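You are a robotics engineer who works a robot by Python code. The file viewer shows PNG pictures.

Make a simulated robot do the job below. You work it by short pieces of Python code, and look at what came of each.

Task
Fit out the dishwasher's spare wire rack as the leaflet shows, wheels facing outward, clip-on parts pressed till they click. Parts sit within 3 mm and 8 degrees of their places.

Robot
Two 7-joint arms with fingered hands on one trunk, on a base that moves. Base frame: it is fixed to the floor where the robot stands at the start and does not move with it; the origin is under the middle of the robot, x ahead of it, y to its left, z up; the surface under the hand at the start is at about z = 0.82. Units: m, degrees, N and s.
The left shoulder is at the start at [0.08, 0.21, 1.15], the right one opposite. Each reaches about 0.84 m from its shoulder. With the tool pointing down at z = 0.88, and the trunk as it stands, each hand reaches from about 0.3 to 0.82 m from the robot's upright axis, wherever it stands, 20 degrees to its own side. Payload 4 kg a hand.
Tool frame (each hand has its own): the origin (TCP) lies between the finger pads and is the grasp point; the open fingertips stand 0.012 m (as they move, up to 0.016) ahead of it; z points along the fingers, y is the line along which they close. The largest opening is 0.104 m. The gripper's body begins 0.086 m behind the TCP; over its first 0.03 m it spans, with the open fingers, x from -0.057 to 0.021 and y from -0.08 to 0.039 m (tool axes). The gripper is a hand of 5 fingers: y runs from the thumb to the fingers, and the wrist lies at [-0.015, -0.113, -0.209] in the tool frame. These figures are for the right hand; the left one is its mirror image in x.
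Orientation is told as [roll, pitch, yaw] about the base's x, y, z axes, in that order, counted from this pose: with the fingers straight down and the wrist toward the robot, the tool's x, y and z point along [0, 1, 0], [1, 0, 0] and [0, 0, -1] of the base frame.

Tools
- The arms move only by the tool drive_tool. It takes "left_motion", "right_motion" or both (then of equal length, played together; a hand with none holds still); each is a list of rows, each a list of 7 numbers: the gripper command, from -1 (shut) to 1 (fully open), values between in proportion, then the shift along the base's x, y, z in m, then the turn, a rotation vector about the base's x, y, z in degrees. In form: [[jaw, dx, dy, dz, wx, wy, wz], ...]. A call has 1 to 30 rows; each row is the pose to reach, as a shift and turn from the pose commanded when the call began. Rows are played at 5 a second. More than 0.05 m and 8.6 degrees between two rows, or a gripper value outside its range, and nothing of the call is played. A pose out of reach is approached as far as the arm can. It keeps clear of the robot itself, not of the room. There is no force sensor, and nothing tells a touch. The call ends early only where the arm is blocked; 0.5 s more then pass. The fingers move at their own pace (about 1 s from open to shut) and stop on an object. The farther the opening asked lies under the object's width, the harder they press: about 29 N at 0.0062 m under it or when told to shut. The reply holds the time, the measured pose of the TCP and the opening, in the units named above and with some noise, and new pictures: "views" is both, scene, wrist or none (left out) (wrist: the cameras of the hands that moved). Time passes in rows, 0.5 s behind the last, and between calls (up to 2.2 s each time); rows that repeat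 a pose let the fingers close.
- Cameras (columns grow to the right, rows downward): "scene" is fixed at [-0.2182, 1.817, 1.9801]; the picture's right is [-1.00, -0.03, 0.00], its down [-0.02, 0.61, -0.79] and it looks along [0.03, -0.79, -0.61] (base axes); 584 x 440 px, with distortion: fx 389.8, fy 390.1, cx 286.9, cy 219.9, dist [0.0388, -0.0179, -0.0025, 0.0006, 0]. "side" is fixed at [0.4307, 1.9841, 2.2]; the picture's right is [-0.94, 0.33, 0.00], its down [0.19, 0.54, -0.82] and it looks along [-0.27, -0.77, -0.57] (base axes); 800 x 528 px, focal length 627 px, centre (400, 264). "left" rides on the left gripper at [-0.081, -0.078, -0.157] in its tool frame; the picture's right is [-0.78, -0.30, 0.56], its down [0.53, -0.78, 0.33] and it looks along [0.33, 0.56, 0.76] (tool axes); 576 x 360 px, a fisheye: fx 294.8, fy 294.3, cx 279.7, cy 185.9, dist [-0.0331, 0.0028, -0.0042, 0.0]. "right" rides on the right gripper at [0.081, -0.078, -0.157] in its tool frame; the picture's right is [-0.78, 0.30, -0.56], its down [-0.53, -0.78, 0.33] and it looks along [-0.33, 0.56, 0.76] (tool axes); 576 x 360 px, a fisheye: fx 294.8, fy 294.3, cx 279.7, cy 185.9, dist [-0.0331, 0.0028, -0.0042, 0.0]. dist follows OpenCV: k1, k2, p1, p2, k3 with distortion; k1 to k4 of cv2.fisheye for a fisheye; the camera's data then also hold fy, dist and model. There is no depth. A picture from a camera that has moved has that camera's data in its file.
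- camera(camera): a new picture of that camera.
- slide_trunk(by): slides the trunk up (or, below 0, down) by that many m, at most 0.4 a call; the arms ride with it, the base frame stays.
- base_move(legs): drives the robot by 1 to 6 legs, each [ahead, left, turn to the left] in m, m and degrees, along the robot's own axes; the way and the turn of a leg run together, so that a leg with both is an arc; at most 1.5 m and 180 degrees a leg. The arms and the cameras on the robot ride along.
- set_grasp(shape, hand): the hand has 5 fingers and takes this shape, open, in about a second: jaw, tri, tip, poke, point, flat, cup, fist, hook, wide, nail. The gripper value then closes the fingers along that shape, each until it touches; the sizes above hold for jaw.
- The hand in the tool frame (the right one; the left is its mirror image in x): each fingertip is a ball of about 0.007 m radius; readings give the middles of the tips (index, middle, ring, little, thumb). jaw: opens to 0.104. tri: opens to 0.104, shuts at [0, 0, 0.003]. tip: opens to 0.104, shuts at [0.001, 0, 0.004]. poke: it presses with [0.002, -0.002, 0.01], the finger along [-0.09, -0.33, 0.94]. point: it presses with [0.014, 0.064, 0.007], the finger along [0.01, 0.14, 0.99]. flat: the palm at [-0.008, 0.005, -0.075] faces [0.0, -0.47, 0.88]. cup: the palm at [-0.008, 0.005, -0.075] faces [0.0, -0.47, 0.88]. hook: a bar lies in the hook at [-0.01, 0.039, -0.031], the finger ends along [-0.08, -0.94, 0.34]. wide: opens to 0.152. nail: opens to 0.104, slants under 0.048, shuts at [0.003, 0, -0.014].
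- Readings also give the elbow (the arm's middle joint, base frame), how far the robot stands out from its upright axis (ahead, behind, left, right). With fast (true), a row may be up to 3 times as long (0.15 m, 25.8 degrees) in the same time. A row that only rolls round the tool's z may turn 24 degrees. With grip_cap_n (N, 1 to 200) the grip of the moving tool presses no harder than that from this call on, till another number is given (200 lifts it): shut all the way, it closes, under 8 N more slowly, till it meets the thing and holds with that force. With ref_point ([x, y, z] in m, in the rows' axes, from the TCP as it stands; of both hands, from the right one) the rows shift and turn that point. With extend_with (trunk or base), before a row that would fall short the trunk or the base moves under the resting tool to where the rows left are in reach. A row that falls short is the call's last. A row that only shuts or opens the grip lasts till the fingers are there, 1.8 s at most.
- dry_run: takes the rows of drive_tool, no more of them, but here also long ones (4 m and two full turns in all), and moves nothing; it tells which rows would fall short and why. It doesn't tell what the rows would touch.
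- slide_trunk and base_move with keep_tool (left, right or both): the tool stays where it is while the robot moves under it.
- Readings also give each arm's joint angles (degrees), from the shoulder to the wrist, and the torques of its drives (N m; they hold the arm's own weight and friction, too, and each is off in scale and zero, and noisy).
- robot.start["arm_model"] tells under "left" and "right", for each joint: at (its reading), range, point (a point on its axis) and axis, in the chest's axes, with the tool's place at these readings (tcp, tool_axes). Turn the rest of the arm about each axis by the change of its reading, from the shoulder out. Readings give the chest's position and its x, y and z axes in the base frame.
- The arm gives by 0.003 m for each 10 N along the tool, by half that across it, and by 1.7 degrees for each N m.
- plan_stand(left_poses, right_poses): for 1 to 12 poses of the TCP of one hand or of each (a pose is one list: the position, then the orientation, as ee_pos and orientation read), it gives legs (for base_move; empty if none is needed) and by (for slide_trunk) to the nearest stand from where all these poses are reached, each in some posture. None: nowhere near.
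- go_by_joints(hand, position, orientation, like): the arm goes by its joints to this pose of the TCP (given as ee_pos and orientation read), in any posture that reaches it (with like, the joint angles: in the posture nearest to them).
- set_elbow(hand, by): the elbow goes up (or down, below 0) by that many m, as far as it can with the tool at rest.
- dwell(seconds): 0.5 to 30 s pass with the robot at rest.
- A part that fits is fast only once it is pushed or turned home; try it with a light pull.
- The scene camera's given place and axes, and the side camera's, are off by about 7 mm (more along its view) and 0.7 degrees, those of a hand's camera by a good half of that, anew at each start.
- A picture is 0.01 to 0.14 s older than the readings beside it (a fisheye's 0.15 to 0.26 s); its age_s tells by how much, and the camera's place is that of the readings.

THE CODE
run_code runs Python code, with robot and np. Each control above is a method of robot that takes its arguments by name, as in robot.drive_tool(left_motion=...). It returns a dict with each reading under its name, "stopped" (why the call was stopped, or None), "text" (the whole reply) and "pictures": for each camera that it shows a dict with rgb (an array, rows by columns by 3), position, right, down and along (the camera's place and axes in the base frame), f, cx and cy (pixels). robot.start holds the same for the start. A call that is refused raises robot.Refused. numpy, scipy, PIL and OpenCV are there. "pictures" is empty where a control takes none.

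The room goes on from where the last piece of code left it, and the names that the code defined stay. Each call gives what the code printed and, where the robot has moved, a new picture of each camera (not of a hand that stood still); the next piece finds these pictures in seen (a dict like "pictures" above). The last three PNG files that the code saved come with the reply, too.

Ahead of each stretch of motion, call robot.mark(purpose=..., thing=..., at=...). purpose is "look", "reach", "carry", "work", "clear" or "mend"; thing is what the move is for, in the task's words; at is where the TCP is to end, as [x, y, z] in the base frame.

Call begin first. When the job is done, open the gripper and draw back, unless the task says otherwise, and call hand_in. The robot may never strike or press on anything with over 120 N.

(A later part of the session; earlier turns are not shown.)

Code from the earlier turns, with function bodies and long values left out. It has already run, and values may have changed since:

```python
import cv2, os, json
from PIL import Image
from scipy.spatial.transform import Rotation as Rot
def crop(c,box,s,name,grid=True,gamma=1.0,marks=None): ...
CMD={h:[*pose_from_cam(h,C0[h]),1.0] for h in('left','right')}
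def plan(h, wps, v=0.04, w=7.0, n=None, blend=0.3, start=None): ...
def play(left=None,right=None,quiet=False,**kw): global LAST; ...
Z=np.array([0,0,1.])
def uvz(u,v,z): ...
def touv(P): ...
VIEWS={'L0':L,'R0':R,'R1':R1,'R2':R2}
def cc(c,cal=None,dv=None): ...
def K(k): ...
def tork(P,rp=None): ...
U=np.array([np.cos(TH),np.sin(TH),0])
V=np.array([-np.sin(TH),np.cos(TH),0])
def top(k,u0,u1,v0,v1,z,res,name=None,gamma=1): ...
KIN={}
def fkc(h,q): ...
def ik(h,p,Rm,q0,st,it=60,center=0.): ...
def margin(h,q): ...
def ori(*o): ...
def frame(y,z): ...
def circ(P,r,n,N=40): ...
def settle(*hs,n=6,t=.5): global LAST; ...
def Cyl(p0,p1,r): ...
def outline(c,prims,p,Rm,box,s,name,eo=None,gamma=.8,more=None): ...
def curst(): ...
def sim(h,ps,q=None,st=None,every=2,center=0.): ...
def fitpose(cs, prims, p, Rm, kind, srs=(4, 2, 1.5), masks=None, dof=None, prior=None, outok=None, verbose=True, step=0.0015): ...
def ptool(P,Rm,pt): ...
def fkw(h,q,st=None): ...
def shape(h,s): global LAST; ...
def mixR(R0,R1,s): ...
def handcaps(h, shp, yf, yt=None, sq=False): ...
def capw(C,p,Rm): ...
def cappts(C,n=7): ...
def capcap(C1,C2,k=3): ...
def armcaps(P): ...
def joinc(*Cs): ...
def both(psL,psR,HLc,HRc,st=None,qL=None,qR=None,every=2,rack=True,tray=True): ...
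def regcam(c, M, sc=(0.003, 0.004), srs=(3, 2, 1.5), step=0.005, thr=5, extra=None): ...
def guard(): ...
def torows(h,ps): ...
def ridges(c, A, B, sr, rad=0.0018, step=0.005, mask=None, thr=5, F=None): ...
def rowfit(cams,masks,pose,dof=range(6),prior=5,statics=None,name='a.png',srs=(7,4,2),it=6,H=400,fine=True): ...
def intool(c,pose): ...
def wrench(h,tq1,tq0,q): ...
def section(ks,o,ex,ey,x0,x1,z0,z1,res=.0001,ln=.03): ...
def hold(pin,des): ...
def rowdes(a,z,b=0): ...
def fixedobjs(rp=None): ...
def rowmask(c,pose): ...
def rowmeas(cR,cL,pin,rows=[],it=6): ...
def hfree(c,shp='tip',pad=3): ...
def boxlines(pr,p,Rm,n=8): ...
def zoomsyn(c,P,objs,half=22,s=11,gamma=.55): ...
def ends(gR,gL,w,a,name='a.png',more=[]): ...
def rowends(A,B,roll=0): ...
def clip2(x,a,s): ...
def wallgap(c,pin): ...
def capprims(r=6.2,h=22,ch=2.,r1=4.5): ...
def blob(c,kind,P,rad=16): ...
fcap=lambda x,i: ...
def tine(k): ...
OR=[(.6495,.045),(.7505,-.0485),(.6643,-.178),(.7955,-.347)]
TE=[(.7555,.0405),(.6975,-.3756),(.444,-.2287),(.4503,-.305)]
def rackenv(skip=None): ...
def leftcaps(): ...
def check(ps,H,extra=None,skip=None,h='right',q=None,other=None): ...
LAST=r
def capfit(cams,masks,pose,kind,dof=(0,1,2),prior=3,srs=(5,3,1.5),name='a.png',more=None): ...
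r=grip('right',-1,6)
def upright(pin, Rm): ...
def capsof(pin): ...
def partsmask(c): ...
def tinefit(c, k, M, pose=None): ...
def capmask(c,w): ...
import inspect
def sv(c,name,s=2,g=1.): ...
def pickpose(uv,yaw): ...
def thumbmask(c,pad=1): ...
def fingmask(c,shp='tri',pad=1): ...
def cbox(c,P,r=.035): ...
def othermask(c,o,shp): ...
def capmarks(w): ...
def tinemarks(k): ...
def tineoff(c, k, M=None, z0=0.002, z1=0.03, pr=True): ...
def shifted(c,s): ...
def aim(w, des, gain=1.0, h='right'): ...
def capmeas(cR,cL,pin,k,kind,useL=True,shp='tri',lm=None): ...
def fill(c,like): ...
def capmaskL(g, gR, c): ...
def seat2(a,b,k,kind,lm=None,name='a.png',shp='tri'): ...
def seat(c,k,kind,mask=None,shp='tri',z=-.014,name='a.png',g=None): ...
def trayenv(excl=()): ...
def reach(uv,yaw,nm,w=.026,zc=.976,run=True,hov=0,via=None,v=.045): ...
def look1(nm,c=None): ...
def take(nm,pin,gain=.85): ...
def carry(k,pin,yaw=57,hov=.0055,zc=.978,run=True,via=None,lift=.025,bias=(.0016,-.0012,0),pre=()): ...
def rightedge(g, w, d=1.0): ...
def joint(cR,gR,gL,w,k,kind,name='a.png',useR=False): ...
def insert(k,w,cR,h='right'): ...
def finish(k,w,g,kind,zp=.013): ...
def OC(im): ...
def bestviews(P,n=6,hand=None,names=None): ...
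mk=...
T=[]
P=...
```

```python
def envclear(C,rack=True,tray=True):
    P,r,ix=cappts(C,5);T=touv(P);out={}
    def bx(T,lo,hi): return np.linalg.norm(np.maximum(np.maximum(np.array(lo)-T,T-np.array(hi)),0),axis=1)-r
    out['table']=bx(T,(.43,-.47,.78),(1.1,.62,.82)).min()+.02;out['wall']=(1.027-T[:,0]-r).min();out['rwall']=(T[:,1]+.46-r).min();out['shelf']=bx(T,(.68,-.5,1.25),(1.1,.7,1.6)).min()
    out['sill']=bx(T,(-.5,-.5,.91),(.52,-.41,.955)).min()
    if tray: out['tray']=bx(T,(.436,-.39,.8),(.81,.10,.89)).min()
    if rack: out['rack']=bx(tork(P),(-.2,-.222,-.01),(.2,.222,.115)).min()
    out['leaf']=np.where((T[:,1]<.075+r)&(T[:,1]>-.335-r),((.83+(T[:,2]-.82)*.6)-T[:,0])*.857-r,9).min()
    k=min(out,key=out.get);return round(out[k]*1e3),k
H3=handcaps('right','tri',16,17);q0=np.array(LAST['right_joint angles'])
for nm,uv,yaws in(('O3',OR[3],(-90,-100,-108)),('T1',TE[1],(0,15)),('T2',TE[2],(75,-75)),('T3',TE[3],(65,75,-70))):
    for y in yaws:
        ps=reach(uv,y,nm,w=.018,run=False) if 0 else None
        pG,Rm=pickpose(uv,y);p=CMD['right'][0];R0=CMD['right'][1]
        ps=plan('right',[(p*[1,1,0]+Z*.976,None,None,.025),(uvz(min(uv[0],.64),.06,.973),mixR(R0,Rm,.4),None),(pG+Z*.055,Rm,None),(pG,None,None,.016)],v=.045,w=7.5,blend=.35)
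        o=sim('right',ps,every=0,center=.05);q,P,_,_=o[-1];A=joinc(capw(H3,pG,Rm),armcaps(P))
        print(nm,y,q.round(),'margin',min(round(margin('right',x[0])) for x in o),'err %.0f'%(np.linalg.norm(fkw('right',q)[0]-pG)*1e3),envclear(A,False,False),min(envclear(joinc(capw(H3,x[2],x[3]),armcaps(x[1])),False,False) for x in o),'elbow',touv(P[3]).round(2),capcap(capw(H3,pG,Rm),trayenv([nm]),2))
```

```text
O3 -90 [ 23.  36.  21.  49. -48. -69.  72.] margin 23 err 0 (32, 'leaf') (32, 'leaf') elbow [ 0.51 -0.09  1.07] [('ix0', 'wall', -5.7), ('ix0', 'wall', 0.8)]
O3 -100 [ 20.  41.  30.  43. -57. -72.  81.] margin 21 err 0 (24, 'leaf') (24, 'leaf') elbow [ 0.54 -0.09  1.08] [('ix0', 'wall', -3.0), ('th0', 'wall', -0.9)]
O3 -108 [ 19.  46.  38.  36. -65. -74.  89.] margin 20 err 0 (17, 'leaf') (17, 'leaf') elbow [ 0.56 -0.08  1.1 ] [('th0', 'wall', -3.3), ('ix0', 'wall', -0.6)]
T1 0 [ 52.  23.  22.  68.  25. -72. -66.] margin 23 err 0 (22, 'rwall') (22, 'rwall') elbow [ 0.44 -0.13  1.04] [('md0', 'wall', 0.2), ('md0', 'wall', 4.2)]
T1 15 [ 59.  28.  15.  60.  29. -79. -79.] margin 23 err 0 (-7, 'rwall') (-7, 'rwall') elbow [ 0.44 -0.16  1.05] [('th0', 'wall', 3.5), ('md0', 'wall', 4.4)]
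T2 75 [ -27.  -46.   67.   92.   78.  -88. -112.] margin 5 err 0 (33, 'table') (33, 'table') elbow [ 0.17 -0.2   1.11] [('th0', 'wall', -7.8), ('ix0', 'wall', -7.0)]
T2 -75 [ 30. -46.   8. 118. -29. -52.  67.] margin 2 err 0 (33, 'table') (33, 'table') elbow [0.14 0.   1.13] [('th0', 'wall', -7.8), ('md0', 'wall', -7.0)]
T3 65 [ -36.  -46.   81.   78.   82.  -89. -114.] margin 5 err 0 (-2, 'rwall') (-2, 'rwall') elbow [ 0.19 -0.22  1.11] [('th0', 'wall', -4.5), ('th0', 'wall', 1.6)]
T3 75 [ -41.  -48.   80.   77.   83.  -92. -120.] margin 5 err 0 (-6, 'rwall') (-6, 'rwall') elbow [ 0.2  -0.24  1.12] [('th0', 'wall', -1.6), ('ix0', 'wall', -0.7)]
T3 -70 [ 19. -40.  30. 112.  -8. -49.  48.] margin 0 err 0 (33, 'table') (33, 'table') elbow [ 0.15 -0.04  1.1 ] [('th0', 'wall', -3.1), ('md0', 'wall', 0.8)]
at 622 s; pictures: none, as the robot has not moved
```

```python
c_=cc('R134');prs=[Cyl([0,0,-.0115],[0,0,.0091],.00645),Cyl([0,0,.009],[0,0,.0113],.0041)]
def lying(az): d=U*np.cos(np.radians(az))+V*np.sin(np.radians(az));return frame(Z,-d)
cs=[]
for k in('R133','R134','R136'):
    v=VIEWS[k];cs.append(regcam(v,hfree(v,'tri')[1]|partsmask(cc(v))))
B=np.eye(6)[:,[0,1,5]];pf,Rf,E=fitpose(cs,prs,uvz(.597,.0395,.8305),lying(-47),'orange',srs=(5,3,1.5),dof=B,prior=[.005,.005,.2],step=.0008)
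az=np.degrees(np.arctan2(-Rf[:,2]@V,-Rf[:,2]@U));print(touv(pf),az)
outline(cs[1],prs,pf,Rf,[10,105,70,165],10,'a.png',E[1]);top(cs[0],.50,.76,-.12,.12,.830,.0003,'b.png')
NP=np.array([.003,0,-.010]);HN=handcaps('right','tip',12,13)
def tilted(yaw,th): return ori(0,0,yaw)@Rot.from_euler('y',-th,degrees=True).as_matrix()
print(touv(tilted(64,72).T).round(2))
p=CMD['right'][0];R0=CMD['right'][1];y0=az-90;Pg=pf+Z*.0
for vS,yf in((.03,64),(.03,45),(-.02,64)):
    PS=uvz(.555,vS,.839);wp=[(p*[1,1,0]+Z*.976,None,None,.025),(uvz(.58,.25,.976),ori(0,0,-20),None),(uvz(.59,.06,.97),ori(0,0,-90),None),(ptool(Pg+Z*.04,ori(0,0,y0),NP),ori(0,0,y0),None),(ptool(Pg,ori(0,0,y0),NP),ori(0,0,y0),None)]
    for f,th,dz in((0,0,.03),(.3,0,.035),(.6,10,.04),(.85,40,.04),(1,72,.015),(1,72,0)):
        Rm=tilted(y0+(yf-y0)*f,th);P=Pg+(PS-Pg)*f;P[2]=(Pg[2] if f<.5 else PS[2])+dz;wp.append((ptool(P,Rm,NP),Rm,None))
    ps=plan('right',wp,v=.045,w=8);print(vS,yf,len(ps));o=sim('right',ps,every=5,center=.05)
```

```text
fitrack n 177 med 0.22 uvz [0.6472 0.3457 0.8303] yaw -8.14 []
reg R133 269 shift(a,b,z) [-1.2  0.8 -1.9] [ 0.13  0.03 -0.05]
fitrack n 67 med 0.15 uvz [0.6462 0.346  0.83  ] yaw -8.03 []
reg R134 105 shift(a,b,z) [-0.8  0.6 -1.3] [ 0.    0.02 -0.14]
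fitrack n 78 med 0.17 uvz [0.6459 0.3452 0.8299] yaw -7.98 []
reg R136 139 shift(a,b,z) [-0.7  1.1 -0.5] [-0.18  0.12 -0.15]
fit n [113, 114, 112] med 0.19 d mm [-0.1  0.8  0. ] deg [0.  0.  4.6] sd [0.04 0.04 4.47]
[0.59686306 0.04025603 0.8305    ] -42.385554181300876
[[-0.28  0.14 -0.95]
 [ 0.44  0.9   0.  ]
 [ 0.85 -0.42 -0.31]]
0.03 64 57
0 [0.524 0.432 0.923] [-36.  36. -44.  72.  -0. -71.  43.] err 0.0 m 44 el [0.47 0.04 1.07] wr [0.46 0.34 1.13]
5 [0.541 0.379 0.976] [-36.  34. -40.  85. -10. -91.  56.] err 0.0 m 24 el [0.47 0.04 1.06] wr [0.45 0.31 1.19]
10 [0.571 0.275 0.976] [ -52.   25.  -12.   91.  -34. -109.   73.] err 0.0 m 6 el [0.4  0.02 1.04] wr [0.46 0.28 1.19]
15 [0.584 0.169 0.973] [ -89.   28.   48.   95.  -63. -113.   81.] err 0.0 m 2 el [0.31 0.05 1.05] wr [0.5  0.25 1.18]
20 [0.59  0.068 0.963] [-91.  62.  98.  97. -98. -88.  94.] err 0.0 m 16 el [0.27 0.18 1.18] wr [0.57 0.18 1.17]
25 [0.594 0.044 0.869] [-68.  62. 109.  78. -95. -90. 128.] err 0.0 m 25 el [0.38 0.2  1.18] wr [0.65 0.14 1.08]
30 [0.589 0.04  0.853] [-79.  56. 109.  82. -92. -83. 115.] err 0.0 m 28 el [0.33 0.18 1.16] wr [0.61 0.15 1.06]
35 [0.581 0.036 0.857] [-96.  60. 123.  95. -96. -57.  86.] err 0.0 m 11 el [0.25 0.18 1.18] wr [0.53 0.14 1.07]
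40 [0.573 0.031 0.866] [-95.  73. 139. 107. -89. -20.  39.] err 0.0 m 8 el [0.25 0.2  1.24] wr [0.48 0.1  1.07]
45 [0.569 0.027 0.871] [-106.   70.  145.  110.  -43.   -8.  -31.] err 0.0 m 1 el [0.21 0.18 1.23] wr [0.44 0.08 1.06]
50 [0.566 0.025 0.87 ] [-107.   68.  147.  107.   58.   -9. -165.] err 41.3 m 0 el [0.2  0.17 1.22] wr [0.43 0.08 1.04]
55 [0.564 0.025 0.85 ] [-107.   55.  147.  105.   48.  -29. -172.] err 131.9 m 0 el [0.22 0.15 1.16] wr [0.46 0.03 1.02]
56 [0.564 0.025 0.839] [-107.   54.  147.  103.   48.  -29. -172.] err 134.3 m 0 el [0.22 0.14 1.15] wr [0.46 0.03 1.01]
0.03 45 55
0 [0.524 0.432 0.923] [-36.  36. -44.  72.  -0. -71.  43.] err 0.0 m 44 el [0.47 0.04 1.07] wr [0.46 0.34 1.13]
5 [0.54  0.379 0.976] [-36.  34. -40.  85. -10. -91.  56.] err 0.0 m 24 el [0.47 0.04 1.06] wr [0.45 0.31 1.19]
10 [0.571 0.276 0.976] [ -52.   25.  -12.   91.  -34. -109.   73.] err 0.0 m 6 el [0.4  0.02 1.04] wr [0.46 0.28 1.19]
15 [0.584 0.17  0.973] [ -89.   28.   48.   95.  -62. -113.   81.] err 0.0 m 2 el [0.31 0.05 1.05] wr [0.5  0.25 1.18]
20 [0.59  0.069 0.963] [-91.  62.  98.  97. -98. -89.  94.] err 0.0 m 16 el [0.27 0.18 1.18] wr [0.57 0.18 1.17]
25 [0.594 0.044 0.871] [-69.  62. 109.  79. -95. -89. 127.] err 0.0 m 26 el [0.38 0.2  1.18] wr [0.65 0.14 1.08]
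30 [0.589 0.04  0.853] [-79.  56. 109.  82. -92. -83. 116.] err 0.0 m 28 el [0.33 0.18 1.16] wr [0.61 0.15 1.06]
35 [0.579 0.035 0.858] [-96.  60. 122.  95. -96. -58.  86.] err 0.0 m 11 el [0.25 0.18 1.18] wr [0.53 0.14 1.07]
40 [0.571 0.031 0.868] [-97.  72. 137. 106. -96. -25.  46.] err 0.0 m 10 el [0.25 0.2  1.24] wr [0.48 0.11 1.07]
45 [0.566 0.026 0.872] [-107.   70.  142.  106. -115.  -14.   38.] err 0.0 m 0 el [0.2  0.17 1.23] wr [0.44 0.11 1.06]
50 [0.563 0.023 0.864] [-107.   64.  141.   94. -164.  -19.   57.] err 62.3 m 0 el [0.21 0.16 1.2 ] wr [0.44 0.13 1.01]
54 [0.562 0.023 0.839] [-107.   49.  133.   70. -164.  -40.   50.] err 116.8 m 0 el [0.23 0.13 1.13] wr [0.44 0.17 0.93]
-0.02 64 57
0 [0.524 0.432 0.923] [-36.  36. -44.  72.  -0. -71.  43.] err 0.0 m 44 el [0.47 0.04 1.07] wr [0.46 0.34 1.13]
5 [0.541 0.379 0.976] [-36.  34. -40.  85. -10. -91.  56.] err 0.0 m 24 el [0.47 0.04 1.06] wr [0.45 0.31 1.19]
10 [0.571 0.275 0.976] [ -52.   25.  -12.   91.  -34. -109.   73.] err 0.0 m 6 el [0.4  0.02 1.04] wr [0.46 0.28 1.19]
15 [0.584 0.169 0.973] [ -89.   28.   48.   95.  -63. -113.   81.] err 0.0 m 2 el [0.31 0.05 1.05] wr [0.5  0.25 1.18]
20 [0.59  0.068 0.963] [-91.  62.  98.  97. -98. -88.  94.] err 0.0 m 16 el [0.27 0.18 1.18] wr [0.57 0.18 1.17]
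25 [0.594 0.044 0.869] [-68.  62. 109.  78. -95. -90. 128.] err 0.0 m 25 el [0.38 0.2  1.18] wr [0.65 0.14 1.08]
30 [0.589 0.034 0.853] [-79.  56. 110.  83. -92. -83. 114.] err 0.0 m 28 el [0.33 0.18 1.16] wr [0.61 0.15 1.06]
35 [0.581 0.02  0.857] [-95.  61. 125.  98. -94. -54.  83.] err 0.0 m 12 el [0.26 0.18 1.18] wr [0.53 0.12 1.07]
40 [0.573 0.005 0.866] [-93.  72. 142. 110. -73. -18.  22.] err 0.0 m 5 el [0.26 0.2  1.24] wr [0.48 0.07 1.07]
45 [ 0.569 -0.008  0.871] [-107.   65.  147.  114.  -22.  -14.  -50.] err 3.2 m 0 el [0.21 0.17 1.21] wr [0.44 0.05 1.06]
50 [ 0.566 -0.019  0.87 ] [-107.   63.  147.  111.   23.  -14. -127.] err 55.9 m 0 el [0.21 0.16 1.2 ] wr [0.45 0.05 1.05]
55 [ 0.564 -0.025  0.85 ] [-107.   52.  147.  104.   49.  -27. -172.] err 141.5 m 0 el [0.22 0.14 1.15] wr [0.47 0.02 1.02]
56 [ 0.564 -0.025  0.839] [-107.   50.  147.  102.   50.  -26. -172.] err 143.8 m 0 el [0.23 0.13 1.14] wr [0.47 0.02 1.01]
at 622 s; pictures: a.png, b.png
```

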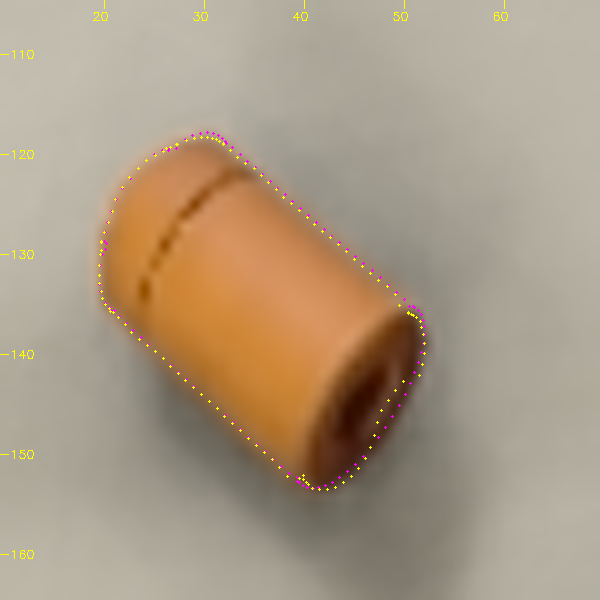

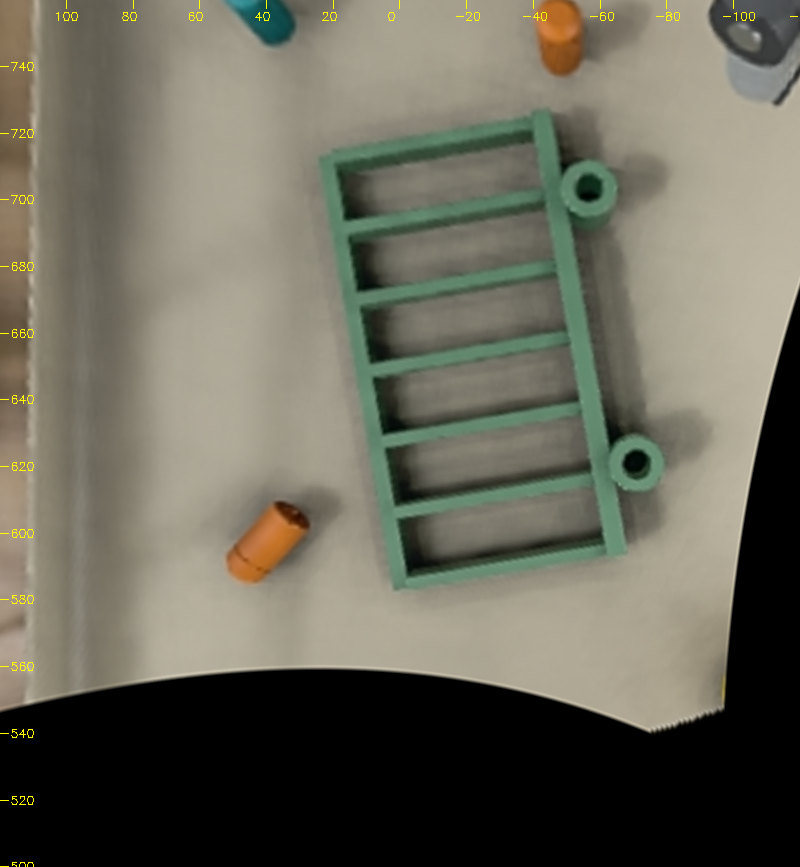

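```python
FALLEN=(pf.copy(),az);rng=np.random.default_rng(0)
def sols(h,p,Rm,st=None,n=40):
    st=st or curst();rg=np.degrees(KIN[h]['rg']);out=[]
    for i in range(n):
        q,e,P=ik(h,p,Rm,rg[:,0]+(rg[:,1]-rg[:,0])*rng.uniform(.15,.85,7),st,it=80,center=.05)
        if e<.001 and not any(np.abs(q-x[1]).max()<22 for x in out): out.append((round(margin(h,q)),q.round(),touv(P[3]).round(2)))
    return sorted(out,key=lambda x:-x[0])
def tiltedL(yaw,th): return ori(0,0,yaw)@Rot.from_euler('y',th,degrees=True).as_matrix()
NPL=NP*[-1,1,1];print(touv(curst()[:2]+[0]),'shoulders',[touv(sim(h,[CMD[h]],every=0)[0][1][1]).round(2) for h in('left','right')])
for h,nm,P,Rm,np_ in(('right','pick',pf,ori(0,0,az-90),NP),('right','stand',uvz(.555,.03,.839),tilted(64,72),NP),('right','stand45',uvz(.555,.03,.839),tilted(40,72),NP),('left','pick',pf,ori(0,0,az+90),NPL),('left','stand',uvz(.555,.0,.839),tiltedL(-64,72),NPL),('left','stand40',uvz(.555,.0,.839),tiltedL(-40,72),NPL),('left','stand90',uvz(.555,.0,.839),tiltedL(-90,72),NPL)):
    print(h,nm);[print('   ',x[0],x[1].tolist(),x[2]) for x in sols(h,ptool(P,Rm,np_),Rm)[:4]]
```

```text
[0.23023112 0.11577406 0.        ] shoulders [array([0.26, 0.34, 1.32]), array([ 0.35, -0.07,  1.32])]
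right pick
    31 [-63.0, 61.0, 116.0, 70.0, -97.0, -83.0, 135.0] [0.41 0.19 1.18]
    19 [13.0, 69.0, -128.0, 70.0, -81.0, 82.0, 24.0] [ 0.64 -0.09  1.22]
    17 [-55.0, 71.0, 130.0, 70.0, 65.0, 71.0, -42.0] [0.45 0.2  1.23]
    11 [24.0, 49.0, -100.0, 70.0, 65.0, -104.0, -159.0] [ 0.57 -0.14  1.12]
right stand
    34 [-72.0, -32.0, -5.0, 86.0, -88.0, -72.0, 44.0] [ 0.34 -0.25  1.08]
    28 [-22.0, -38.0, -15.0, 86.0, 56.0, 44.0, -126.0] [ 0.19 -0.19  1.09]
    28 [-17.0, -38.0, -16.0, 86.0, -130.0, -42.0, 56.0] [ 0.18 -0.17  1.1 ]
    25 [-2.0, -41.0, -17.0, 86.0, 30.0, 35.0, -112.0] [ 0.15 -0.13  1.11]
right stand45
    36 [3.0, -30.0, -37.0, 79.0, -112.0, -62.0, 42.0] [ 0.19 -0.11  1.07]
    35 [-32.0, -21.0, -27.0, 79.0, -90.0, -80.0, 38.0] [ 0.27 -0.16  1.05]
    32 [-3.0, -28.0, -36.0, 79.0, 73.0, 66.0, -140.0] [ 0.21 -0.12  1.06]
    30 [-31.0, -21.0, -27.0, 79.0, 90.0, 79.0, -142.0] [ 0.27 -0.16  1.05]
left pick
    27 [-79.0, 33.0, 20.0, 49.0, 133.0, 88.0, -77.0] [0.32 0.2  1.06]
    27 [-40.0, 60.0, -104.0, 49.0, -132.0, 88.0, -40.0] [0.5  0.23 1.17]
    24 [-83.0, 34.0, 29.0, 49.0, -53.0, -86.0, 101.0] [0.31 0.19 1.06]
    22 [-45.0, 69.0, -125.0, 49.0, -110.0, 79.0, -35.0] [0.51 0.2  1.22]
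left stand
    46 [-58.0, 16.0, -46.0, 54.0, -71.0, -69.0, 33.0] [0.32 0.3  1.03]
    35 [45.0, -31.0, -86.0, 54.0, 34.0, 39.0, -135.0] [0.16 0.22 1.06]
    35 [-44.0, 28.0, -86.0, 54.0, -47.0, -80.0, 40.0] [0.39 0.28 1.05]
    32 [46.0, -27.0, -96.0, 54.0, -132.0, -42.0, 39.0] [0.18 0.24 1.05]
left stand40
    22 [74.0, -40.0, -112.0, 24.0, -134.0, -71.0, 45.0] [0.23 0.15 1.08]
    22 [-80.0, 36.0, -40.0, 24.0, -47.0, -88.0, 45.0] [0.34 0.19 1.07]
    22 [-75.0, 40.0, -66.0, 24.0, -25.0, -91.0, 49.0] [0.37 0.18 1.08]
    22 [74.0, -40.0, -115.0, 24.0, 49.0, 72.0, -135.0] [0.23 0.16 1.08]
left stand90
    50 [-21.0, -4.0, -51.0, 69.0, -114.0, -23.0, 39.0] [0.23 0.36 1.02]
    49 [18.0, -17.0, -69.0, 69.0, 14.0, 14.0, -108.0] [0.17 0.31 1.03]
    45 [23.0, -21.0, -67.0, 69.0, -14.0, 14.0, -87.0] [0.16 0.29 1.04]
    38 [-69.0, -3.0, -8.0, 69.0, -107.0, -26.0, 36.0] [0.25 0.37 1.02]
at 622 s; pictures: none, as the robot has not moved
```

```python
p=CMD['right'][0];R0=CMD['right'][1];RK_=ori(0,0,22);pK=uvz(.60,-.27,.96)
psR=plan('right',[(p*[1,1,0]+Z*.976,None,None,.025),(uvz(.58,.05,.975),mixR(R0,RK_,.5),None),(pK,RK_,None)],v=.045,blend=.35)
RLp=ori(0,0,az+90);pL=CMD['left'][0];pLh=ptool(pf+Z*.075,RLp,NPL*[1,1,0])
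psL=[CMD['left']]*6+plan('left',[(uvz(.56,.42,.985),ori(-5,0,-5),None),(uvz(.59,.075,.975),RLp,None),(pLh,None,None,.03)],v=.04,w=7,blend=.35)
oL,oR=both(psL,psR,handcaps('left','tip',25),handcaps('right','tri',5,5),rack=False,tray=False,every=3)
print([touv(x[1][3]).round(2).tolist() for x in oL[::4]],touv(oR[-1][1][3]).round(2))
print(min((capcap(joinc(capw(handcaps('left','tip',25),x[2],x[3]),armcaps(x[1])),rackenv(),1)[0] for x in oL),key=lambda x:x[2]))
r=robot.dry_run(left_motion=torows('left',psL[:30]),right_motion=torows('right',(psR+[psR[-1]]*10)[:len(psL[:30])]));print(len(psL),r['text'])
```

```text
0 L [ 77.  46. -52.  73.  72. -96. -47.] 19 (163, 'shelf') R [-36.  36. -44.  72.  -0. -71.  43.] 44 (112, 'table') ('upper', 'cam', 108.3)
3 L [ 81.  50. -61.  73.  79. -91. -46.] 24 (163, 'shelf') R [-33.  36. -43.  83.   1. -81.  40.] 34 (164, 'table') ('upper', 'cam', 112.2)
6 L [ 83.  52. -67.  76.  81. -87. -43.] 24 (163, 'shelf') R [-15.  15. -44. 108.  -6. -86.  27.] 29 (164, 'table') ('upper', 'cam', 168.3)
9 L [ 93.  33. -74. 105.  59. -85. -24.] 14 (171, 'table') R [  2.  -9. -33. 126.  -6. -81.   1.] 21 (157, 'shelf') ('upper', 'cam', 233.9)
12 L [  96.   39. -108.  125.   31.  -71.   19.] 11 (172, 'table') R [ 13. -21.  -7. 134.  15. -80. -27.] 13 (150, 'shelf') ('cam', 'cam', 227.6)
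15 L [  57.   28. -106.  124.   -3.  -94.   61.] 21 (167, 'shelf') R [ 18. -15.  24. 128.  36. -91. -49.] 19 (149, 'shelf') ('cam', 'cam', 207.3)
18 L [ -17.   21.  -51.  104.  -22. -114.   79.] 1 (134, 'shelf') R [  27.    5.   43.  113.   35. -107.  -69.] 8 (126, 'rwall') ('fore', 'upper', 118.8)
21 L [ -72.   32.    7.   76.  -43. -110.   87.] 5 (127, 'shelf') R [  45.   11.   31.  106.   33. -109.  -73.] 6 (87, 'rwall') ('fore', 'upper', 49.2)
24 L [ -78.   34.   15.   64.  -45. -101.   94.] 14 (94, 'table') R [  54.   11.   21.  106.   35. -108.  -71.] 7 (87, 'rwall') ('fore', 'upper', 38.0)
[[0.25, 0.55, 1.1], [0.23, 0.57, 1.12], [0.2, 0.52, 1.09], [0.19, 0.52, 1.09], [0.3, 0.4, 1.03], [0.34, 0.24, 1.05], [0.32, 0.2, 1.06]] [ 0.39 -0.09  1.02]
('ix0', 'top', 31.4)
Traceback (most recent call last):
  File "code359", line 8, in <module>
    r=robot.dry_run(left_motion=torows('left',psL[:30]),right_motion=torows('right',(psR+[psR[-1]]*10)[:len(psL[:30])]));print(len(psL),r['text'])
                                ~~~~~~^^^^^^^^^^^^^^^^^
  File "code250", line 10, in torows
    def torows(h,ps): guard();return _torows(h,ps)
                      ~~~~~^^
  File "code250", line 8, in guard
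    if G[k] is not v: raise RuntimeError('overwritten: '+k)
                      ^^^^^^^^^^^^^^^^^^^^^^^^^^^^^^^^^^^^^
RuntimeError: overwritten: rng
at 622 s; pictures: none, as the robot has not moved
```

```python
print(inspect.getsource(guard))
RNG=rng
import types
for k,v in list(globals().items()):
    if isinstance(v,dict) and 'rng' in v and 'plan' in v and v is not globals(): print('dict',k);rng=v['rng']
guard()
def sols(h,p,Rm,st=None,n=40):
    st=st or curst();rg=np.degrees(KIN[h]['rg']);out=[]
    for i in range(n):
        q,e,P=ik(h,p,Rm,rg[:,0]+(rg[:,1]-rg[:,0])*RNG.uniform(.15,.85,7),st,it=80,center=.05)
        if e<.001 and not any(np.abs(q-x[1]).max()<22 for x in out): out.append((round(margin(h,q)),q.round(),touv(P[3]).round(2)))
    return sorted(out,key=lambda x:-x[0])
def standwp(P0,y0,PS,yf,th=73,np_=None):
    wp=[]
    for f,t_,dz in((0,0,.025),(.45,8,.035),(.8,40,.035),(1,th,.018),(1,th,0)):
        Rm=tiltedL(y0+(yf-y0)*f,t_);P=P0+(PS-P0)*f;P[2]=(P0[2] if f<.5 else PS[2])+dz;wp.append((ptool(P,Rm,np_),Rm,None))
    return wp
a=[ptool(pf,RLp,NPL),RLp,0];psS=[a]+plan('left',standwp(pf,az+90,uvz(.555,.0,.839),-64,np_=NPL),start=a,v=.03,w=7.5);oS=sim('left',psS,q=oL[-1][0],every=3,center=.05)
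HL=handcaps('left','tip',12,13);LS=[joinc(capw(HL,x[2],x[3]),armcaps(x[1])) for x in oS[::2]+oL[-6:]]
for uv,yaw in(((.6,-.27),22),((.52,-.27),30),((.48,-.25),45),((.55,-.3),0),((.5,-.3),0),((.5,-.3),-20)):
    Rk=ori(0,0,yaw);ps=plan('right',[(p*[1,1,0]+Z*.976,None,None,.025),(uvz(.58,.05,.975),mixR(R0,Rk,.5),None),(uvz(*uv,.92),Rk,None)],v=.045,blend=.35);o=sim('right',ps,every=0,center=.05);q,P,p_,R_=o[-1];A=joinc(capw(H3,p_,R_),armcaps(P))
    print(uv,yaw,q.round(),min(round(margin('right',x[0])) for x in o),touv(P[3]).round(2),min((capcap(L_,A,1)[0] for L_ in LS),key=lambda x:x[2]),envclear(A,False,False))
```

```text
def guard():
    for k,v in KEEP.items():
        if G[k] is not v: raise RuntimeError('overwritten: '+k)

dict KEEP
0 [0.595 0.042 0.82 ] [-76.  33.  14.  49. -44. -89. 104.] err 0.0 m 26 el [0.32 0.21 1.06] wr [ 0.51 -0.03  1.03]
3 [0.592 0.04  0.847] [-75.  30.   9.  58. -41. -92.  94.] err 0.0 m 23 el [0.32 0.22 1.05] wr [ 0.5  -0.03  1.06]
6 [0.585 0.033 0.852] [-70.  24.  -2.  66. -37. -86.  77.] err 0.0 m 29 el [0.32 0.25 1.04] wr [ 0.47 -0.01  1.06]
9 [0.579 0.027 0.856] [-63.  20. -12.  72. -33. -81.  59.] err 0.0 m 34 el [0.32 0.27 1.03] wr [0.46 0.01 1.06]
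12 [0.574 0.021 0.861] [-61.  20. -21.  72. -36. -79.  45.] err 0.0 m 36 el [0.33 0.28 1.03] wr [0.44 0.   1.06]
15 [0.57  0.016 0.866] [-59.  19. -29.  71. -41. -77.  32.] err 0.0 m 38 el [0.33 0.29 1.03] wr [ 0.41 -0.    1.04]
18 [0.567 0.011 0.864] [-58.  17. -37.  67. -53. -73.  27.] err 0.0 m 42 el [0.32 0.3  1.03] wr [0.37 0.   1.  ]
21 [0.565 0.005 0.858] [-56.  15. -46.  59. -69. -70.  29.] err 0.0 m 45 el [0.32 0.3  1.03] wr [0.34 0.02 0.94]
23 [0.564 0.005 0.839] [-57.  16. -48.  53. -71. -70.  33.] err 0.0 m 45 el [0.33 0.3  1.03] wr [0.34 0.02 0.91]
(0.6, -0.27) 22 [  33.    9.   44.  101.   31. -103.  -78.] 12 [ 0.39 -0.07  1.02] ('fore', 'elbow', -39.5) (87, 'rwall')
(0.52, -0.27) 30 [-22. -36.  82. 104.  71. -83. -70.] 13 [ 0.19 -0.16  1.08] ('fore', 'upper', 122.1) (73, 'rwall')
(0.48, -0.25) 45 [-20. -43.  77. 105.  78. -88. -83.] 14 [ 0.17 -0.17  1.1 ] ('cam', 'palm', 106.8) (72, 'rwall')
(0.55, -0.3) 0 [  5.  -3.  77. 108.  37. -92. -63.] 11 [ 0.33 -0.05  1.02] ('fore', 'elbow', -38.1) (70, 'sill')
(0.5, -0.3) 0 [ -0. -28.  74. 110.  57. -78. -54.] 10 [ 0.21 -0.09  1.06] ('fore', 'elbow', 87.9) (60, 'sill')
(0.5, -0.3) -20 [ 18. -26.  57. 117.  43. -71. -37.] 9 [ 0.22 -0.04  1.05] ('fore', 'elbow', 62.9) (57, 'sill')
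at 622 s; pictures: none, as the robot has not moved
```

```python
Rk=ori(0,0,30);pK=uvz(.52,-.26,.925)
psR=plan('right',[(p*[1,1,0]+Z*.976,None,None,.025),(uvz(.55,.06,.975),mixR(R0,Rk,.5),None),(pK,Rk,None)],v=.045,blend=.35)
pLh=ptool(pf+Z*.065,RLp,NPL*[1,1,0])
psL=[CMD['left']]*7+plan('left',[(uvz(.57,.42,.98),ori(-5,0,-5),None),(uvz(.59,.07,.972),RLp,None),(pLh,None,None,.03)],v=.04,w=7,blend=.35)
oL,oR=both(psL,psR,handcaps('left','tip',25),handcaps('right','tri',5,5),rack=False,tray=False,every=3)
print(min((capcap(joinc(capw(handcaps('left','tip',25),x[2],x[3]),armcaps(x[1])),rackenv(),1)[0] for x in oL),key=lambda x:x[2]),min((capcap(joinc(capw(H3,x[2],x[3]),armcaps(x[1])),rackenv(),1)[0] for x in oR),key=lambda x:x[2]))
r=robot.dry_run(left_motion=torows('left',psL[:30]),right_motion=torows('right',(psR+[psR[-1]]*10)[:len(psL[:30])]));print(len(psL),r['text'])
```

```text
0 L [ 77.  46. -52.  73.  72. -96. -47.] 19 (163, 'shelf') R [-36.  36. -44.  72.  -0. -71.  43.] 44 (112, 'table') ('upper', 'cam', 108.1)
3 L [ 81.  50. -61.  73.  79. -91. -46.] 24 (163, 'shelf') R [-32.  35. -43.  84.   1. -81.  40.] 34 (164, 'table') ('upper', 'cam', 112.3)
6 L [ 82.  53. -66.  73.  83. -88. -45.] 25 (163, 'shelf') R [-14.  11. -44. 111.  -8. -86.  25.] 29 (164, 'table') ('upper', 'cam', 167.9)
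9 L [ 90.  42. -73.  95.  69. -83. -29.] 17 (168, 'table') R [  2. -17. -30. 130.  -5. -79.  -6.] 17 (163, 'table') ('upper', 'cam', 237.0)
12 L [101.  21. -93. 119.  36. -82. -10.] 6 (168, 'table') R [  8. -32.   5. 137.  25. -76. -37.] 10 (154, 'table') ('cam', 'cam', 308.0)
15 L [  70.   34. -110.  125.    6.  -85.   54.] 22 (166, 'table') R [  6. -31.  44. 127.  53. -84. -59.] 20 (134, 'table') ('cam', 'upper', 294.0)
18 L [   2.   18.  -64.  110.  -21. -108.   71.] 7 (143, 'shelf') R [-18. -35.  78. 108.  69. -84. -68.] 31 (94, 'rwall') ('fore', 'upper', 194.3)
21 L [ -65.   30.   -3.   82.  -38. -113.   85.] 2 (121, 'shelf') R [-21. -38.  79. 106.  72. -82. -68.] 28 (83, 'rwall') ('fore', 'upper', 122.8)
24 L [ -75.   33.   11.   64.  -43. -102.   95.] 13 (91, 'table') R [-21. -39.  78. 106.  72. -81. -68.] 27 (83, 'rwall') ('cam', 'palm', 151.0)
25 L [ -76.   33.   12.   62.  -44. -100.   95.] 15 (84, 'table') R [-21. -39.  78. 106.  72. -81. -68.] 27 (83, 'rwall') ('cam', 'palm', 146.6)
('ix0', 'top', 26.9) ('ix0', 'ftine', 13.6)
26 every row is in reach
left fingertips at the last pose, as now bent (base frame): [[0.614, -0.005, 0.89], [0.586, -0.017, 0.941], [0.573, -0.007, 0.949], [0.565, 0.001, 0.956], [0.576, -0.038, 0.891]]
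right fingertips at the last pose, as now bent (base frame): [[0.486, -0.306, 0.921], [0.492, -0.323, 0.922], [0.493, -0.34, 0.987], [0.496, -0.352, 0.993], [0.484, -0.316, 0.923]]
at 622 s; pictures: scene, side
```

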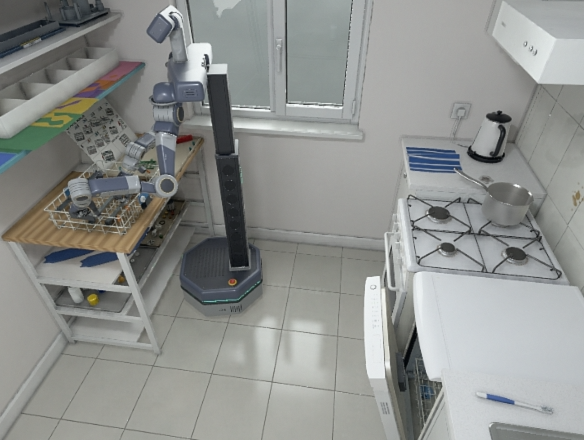

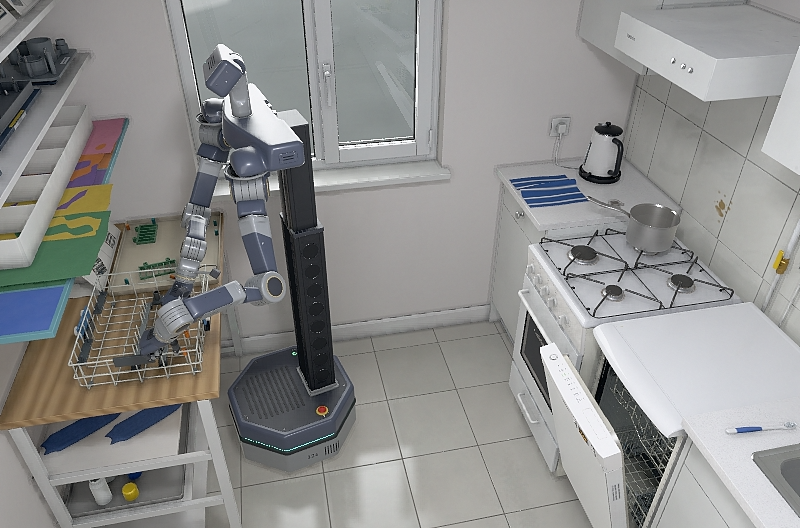

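```python
psL=[CMD['left']]*7+plan('left',[(uvz(.585,.42,.99),ori(0,-8,-8),None),(uvz(.60,.14,.985),ori(0,-12,35),None,.03),(uvz(.60,.06,.96),ori(0,-5,az+90),None,.03),(pLh,RLp,None,.025)],v=.04,w=7,blend=.35)
oL,oR=both(psL,psR,handcaps('left','tip',25),handcaps('right','tri',5,5),rack=False,tray=False,every=4)
cl=min((capcap(joinc(capw(handcaps('left','tip',25),x[2],x[3]),armcaps(x[1])),rackenv(),1)[0] for x in oL),key=lambda x:x[2]);print(cl,len(psL))
if cl[2]>15:
    robot.mark(purpose='mend',thing='orange cap that fell over in the tray',at=ptool(pf,RLp,NPL).tolist())
    r=play(left=psL,right=psR)
    if not r['stopped']:
        shape('left','nail');cL,cR=settle('left','right');print(LAST['left_fingertips'],LAST['left_elbow'],LAST['right_elbow']);sv(cL,'a.png');sv(cR,'b.png')
```

```text
0 L [ 77.  46. -52.  73.  72. -96. -47.] 19 (163, 'shelf') R [-36.  36. -44.  72.  -0. -71.  43.] 44 (112, 'table') ('upper', 'cam', 108.1)
4 L [ 81.  51. -63.  73.  80. -89. -45.] 26 (163, 'shelf') R [-26.  28. -44.  94.  -2. -84.  36.] 31 (165, 'table') ('upper', 'cam', 129.4)
8 L [ 87.  47. -69.  86.  77. -84. -38.] 20 (168, 'shelf') R [ -2.  -8. -37. 125.  -9. -81.   5.] 22 (164, 'table') ('upper', 'cam', 210.0)
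12 L [ 75.  -4. -52. 121.  26. -85. -37.] 26 (171, 'shelf') R [  8. -32.   5. 137.  25. -76. -37.] 10 (154, 'table') ('upper', 'cam', 275.8)
16 L [ 48. -28. -60. 126. -23. -63.  -3.] 21 (172, 'table') R [ -2. -30.  57. 121.  59. -87. -64.] 26 (127, 'table') ('elbow', 'elbow', 192.2)
20 L [ 55. -37. -92. 107. -71. -69.  45.] 29 (162, 'shelf') R [-21. -38.  79. 106.  72. -82. -68.] 28 (83, 'rwall') ('fore', 'upper', 169.6)
24 L [  72.  -52. -106.   75.  -91.  -80.   76.] 14 (135, 'shelf') R [-21. -39.  78. 106.  72. -81. -68.] 27 (83, 'rwall') ('fore', 'upper', 90.5)
28 L [  77.  -52. -103.   62.  -88.  -77.   85.] 14 (84, 'table') R [-21. -39.  78. 106.  72. -81. -68.] 27 (83, 'rwall') ('fore', 'upper', 104.5)
('ix0', 'top', 32.3) 29
left t 629.7 pos [0.5959, -0.0206, 0.8932] [0.0, -0.3, 41.3] err mm [ 0.2  1.7 -2.3] deg [ 0.2 -0.2 -0.1] w 0.0379 q [77.8, -45.7, -112.7, 64.2, -78.5, -81.8, 84.9]
right t 629.7 pos [0.4885, -0.3164, 0.9247] [0.3, 0.0, 23.9] err mm [-0.3 -1.7 -0.3] deg [0.3 0.1 0.1] w 0.0 q [31.5, 3.2, 56.8, 107.1, 36.7, -115.2, -91.4]
shot L126
  left act-cmd [ 1.8  1.2 -2.3] [ 0.11 -0.23 -0.03] read-cmd [ 0.3  1.3 -1.9] w 0.0911 tips [[-0.7, 57.8, 1.5], [8.8, -3.1, -47.3], [-0.3, -59.5, 2.6]]
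shot R155
  right act-cmd [ 2.6 -0.9  0. ] [0.28 0.03 0.1 ] read-cmd [-0.3 -1.8 -0.4] w 0.0 tips [[5.6, -0.2, 2.0], [-10.0, -8.4, -3.4], [-1.5, 8.4, -2.9]]
[[-0.0007, 0.0578, 0.0015], [0.0088, -0.0031, -0.0473], [0.0238, -0.0074, -0.0547], [0.0362, -0.0077, -0.0614], [-0.0003, -0.0595, 0.0026]] [0.2613, 0.0995, 1.1054] [0.3575, -0.1003, 1.0201]
at 633 s; pictures: scene, right, left, side, a.png, b.png
```

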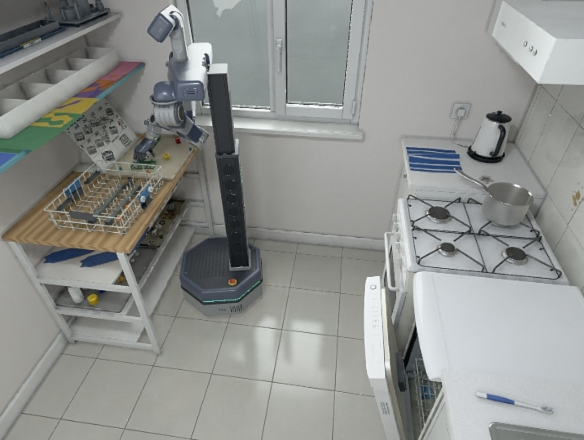

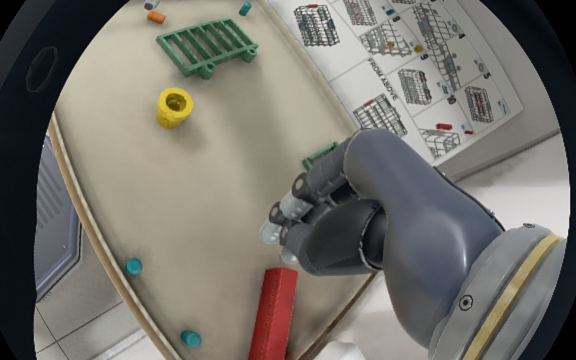

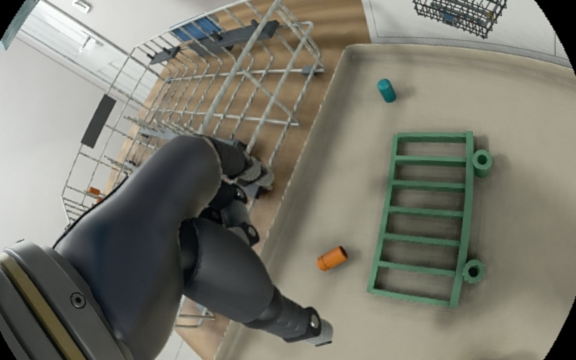

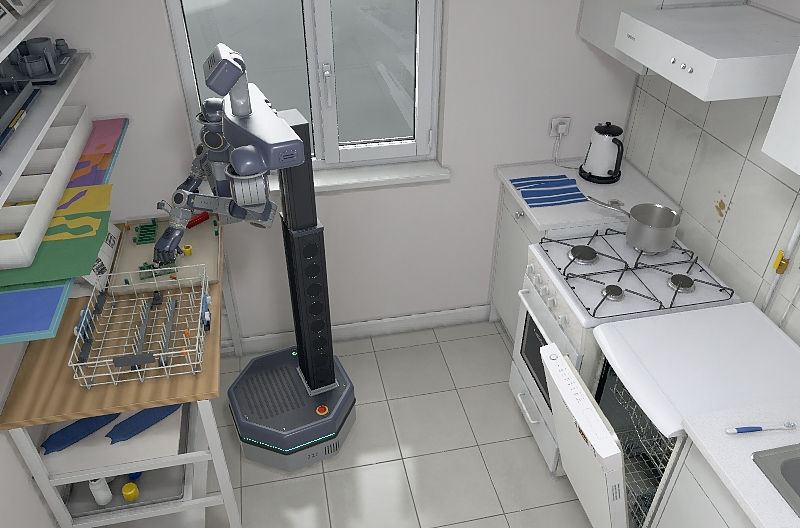

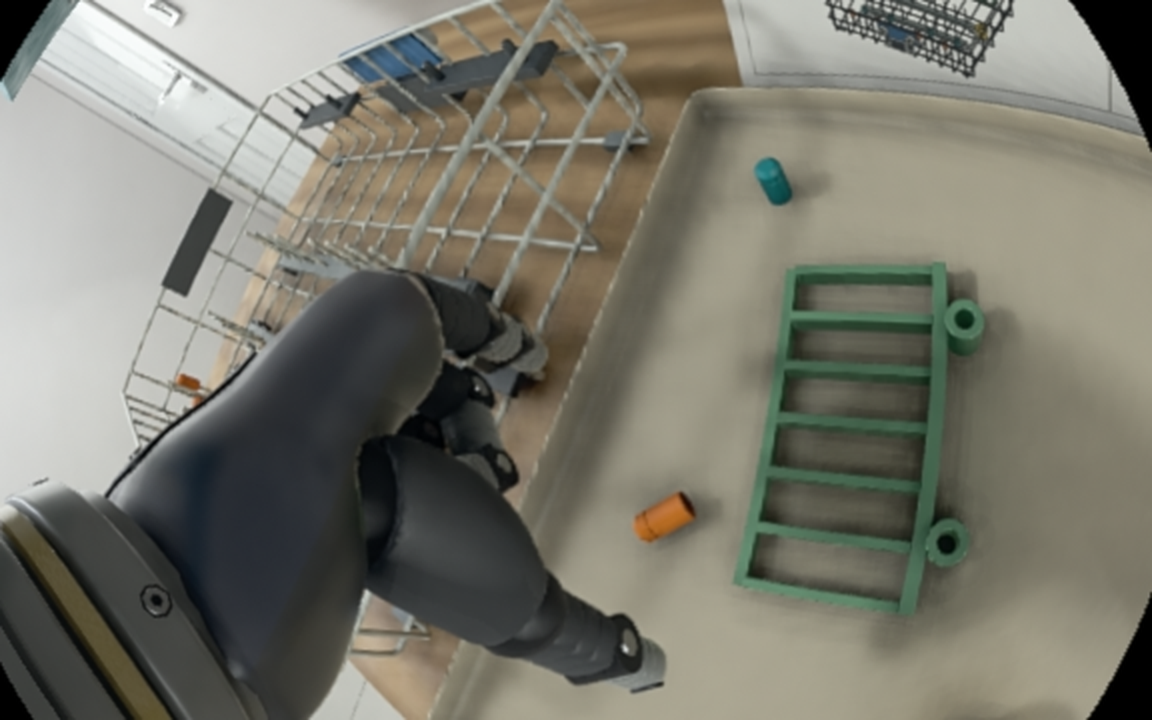

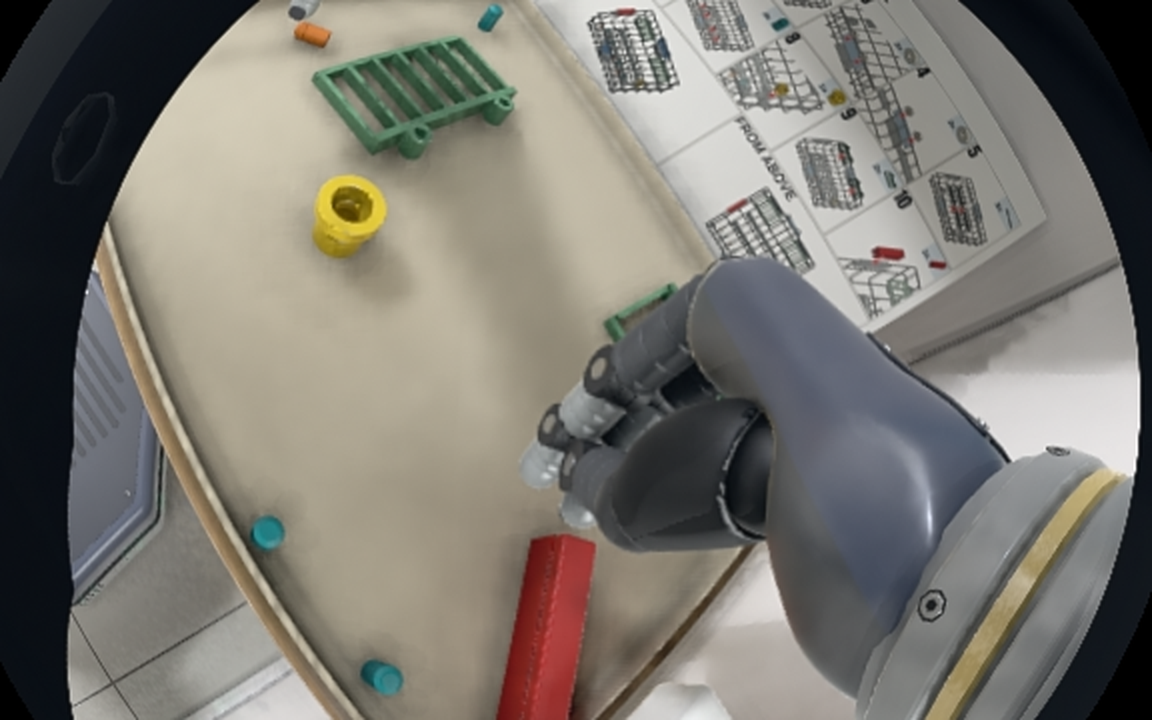

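```python
def swivel(h,q,d,n=12,step=.12):
    st=curst();p_,R_=fkw(h,q)[:2];out=[];q=np.array(q,float);prev=None
    for i in range(n):
        t_,T,P,AX=fkc(h,np.radians(q));J=np.vstack([np.cross(AX,t_-P).T,.3*AX.T]);nv=np.linalg.svd(J)[2][-1]
        nv*=np.sign(nv@prev) if prev is not None else d*np.sign(nv[0]);prev=nv
        q,e,P=ik(h,p_,R_,q+np.degrees(nv*step),st);out.append((q.copy(),P,e))
    return out
qL=np.array(LAST['left_joint angles']);qR=np.array(LAST['right_joint angles'])
psS=[CMD['left'],[ptool(pf,RLp,NPL*[1,1,0])+Z*.005,RLp,0]];psS+=plan('left',standwp(pf,az+90,uvz(.555,.0,.839),-64,np_=NPL),start=psS[-1],v=.03,w=7.5);oS=sim('left',psS,every=4,center=.0)
LS=[joinc(capw(HL,x[2],x[3]),armcaps(x[1])) for x in oS]
for d in(1,-1):
    for q,P,e in swivel('right',qR,d,14,.2): print(d,q.round(),touv(P[3]).round(3),'%.0f'%(e*1e3),min((capcap(L_,joinc(armcaps(P),capw(H3,*CMD['right'][:2])),1)[0] for L_ in LS),key=lambda x:x[2]))
```

```text
0 [0.595 0.042 0.896] [  78.  -46. -113.   63.  -79.  -82.   85.] err 0.0 m 20 el [0.25 0.12 1.11] wr [ 0.51 -0.03  1.1 ]
4 [0.591 0.038 0.848] [  77.  -41. -113.   60.  -75.  -73.   80.] err 0.0 m 25 el [0.24 0.14 1.09] wr [ 0.49 -0.02  1.06]
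8 [0.581 0.029 0.854] [  69.  -33. -112.   71.  -64.  -65.   50.] err 0.0 m 33 el [0.22 0.18 1.07] wr [0.47 0.01 1.06]
12 [0.575 0.022 0.861] [  65.  -28. -117.   73.  -62.  -61.   30.] err 0.0 m 30 el [0.22 0.21 1.05] wr [0.44 0.   1.06]
16 [0.569 0.015 0.867] [  61.  -23. -124.   72.  -68.  -58.   16.] err 0.0 m 23 el [0.22 0.24 1.04] wr [ 0.4  -0.    1.03]
20 [0.566 0.007 0.86 ] [  58.  -15. -133.   63.  -89.  -55.   24.] err 0.0 m 14 el [0.23 0.28 1.03] wr [0.35 0.01 0.96]
23 [0.564 0.005 0.839] [  61.  -15. -136.   53. -102.  -54.   32.] err 0.0 m 11 el [0.23 0.28 1.03] wr [0.34 0.02 0.91]
1 [  39.    3.   49.  107.   37. -115.  -91.] [ 0.362 -0.063  1.021] 0 ('fore', 'elbow', -41.5)
1 [  47.    2.   40.  107.   38. -115.  -90.] [ 0.36  -0.064  1.021] 0 ('fore', 'elbow', -39.9)
1 [  55.    2.   32.  107.   38. -114.  -90.] [ 0.358 -0.064  1.021] 0 ('fore', 'elbow', -38.5)
1 [  63.    2.   24.  107.   39. -114.  -90.] [ 0.356 -0.065  1.021] 0 ('fore', 'elbow', -37.6)
1 [  71.    2.   16.  107.   39. -114.  -90.] [ 0.354 -0.065  1.021] 0 ('fore', 'elbow', -36.8)
1 [  79.    2.    7.  107.   39. -114.  -89.] [ 0.353 -0.065  1.02 ] 0 ('fore', 'elbow', -36.2)
1 [  87.    2.   -1.  107.   40. -114.  -89.] [ 0.352 -0.066  1.02 ] 0 ('fore', 'elbow', -35.4)
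1 [  95.    2.   -9.  107.   40. -113.  -89.] [ 0.35  -0.066  1.02 ] 0 ('fore', 'elbow', -34.7)
1 [ 103.    2.  -17.  107.   40. -113.  -89.] [ 0.349 -0.067  1.02 ] 0 ('fore', 'elbow', -33.8)
1 [ 107.    2.  -21.  107.   40. -113.  -89.] [ 0.348 -0.067  1.021] 0 ('fore', 'elbow', -33.4)
1 [ 107.    2.  -21.  107.   40. -113.  -89.] [ 0.348 -0.067  1.021] 0 ('fore', 'elbow', -33.4)
1 [ 107.    2.  -21.  107.   40. -113.  -89.] [ 0.348 -0.067  1.021] 0 ('fore', 'elbow', -33.4)
1 [ 107.    2.  -21.  107.   40. -113.  -89.] [ 0.348 -0.067  1.021] 0 ('fore', 'elbow', -33.4)
1 [ 107.    2.  -21.  107.   40. -113.  -89.] [ 0.348 -0.067  1.021] 0 ('fore', 'elbow', -33.4)
-1 [  34.    3.   55.  107.   37. -115.  -91.] [ 0.364 -0.062  1.021] 0 ('fore', 'elbow', -42.9)
-1 [  34.    3.   54.  107.   37. -115.  -91.] [ 0.364 -0.062  1.021] 0 ('fore', 'elbow', -42.9)
-1 [  34.    3.   55.  107.   37. -115.  -91.] [ 0.364 -0.062  1.021] 0 ('fore', 'elbow', -42.9)
-1 [  34.    3.   54.  107.   37. -115.  -91.] [ 0.364 -0.062  1.021] 0 ('fore', 'elbow', -42.9)
-1 [  34.    3.   55.  107.   37. -115.  -91.] [ 0.364 -0.062  1.021] 0 ('fore', 'elbow', -42.9)
-1 [  34.    3.   54.  107.   37. -115.  -91.] [ 0.364 -0.062  1.021] 0 ('fore', 'elbow', -42.9)
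-1 [  34.    3.   55.  107.   37. -115.  -91.] [ 0.364 -0.062  1.021] 0 ('fore', 'elbow', -42.9)
-1 [  34.    3.   54.  107.   37. -115.  -91.] [ 0.364 -0.062  1.021] 0 ('fore', 'elbow', -42.9)
-1 [  34.    3.   55.  107.   37. -115.  -91.] [ 0.364 -0.062  1.021] 0 ('fore', 'elbow', -42.9)
-1 [  34.    3.   54.  107.   37. -115.  -91.] [ 0.364 -0.062  1.021] 0 ('fore', 'elbow', -42.9)
-1 [  34.    3.   55.  107.   37. -115.  -91.] [ 0.364 -0.062  1.021] 0 ('fore', 'elbow', -42.9)
-1 [  34.    3.   54.  107.   37. -115.  -91.] [ 0.364 -0.062  1.021] 0 ('fore', 'elbow', -42.9)
-1 [  34.    3.   55.  107.   37. -115.  -91.] [ 0.364 -0.062  1.021] 0 ('fore', 'elbow', -42.9)
-1 [  34.    3.   54.  107.   37. -115.  -91.] [ 0.364 -0.062  1.021] 0 ('fore', 'elbow', -42.9)
at 633 s; pictures: none, as the robot has not moved
```

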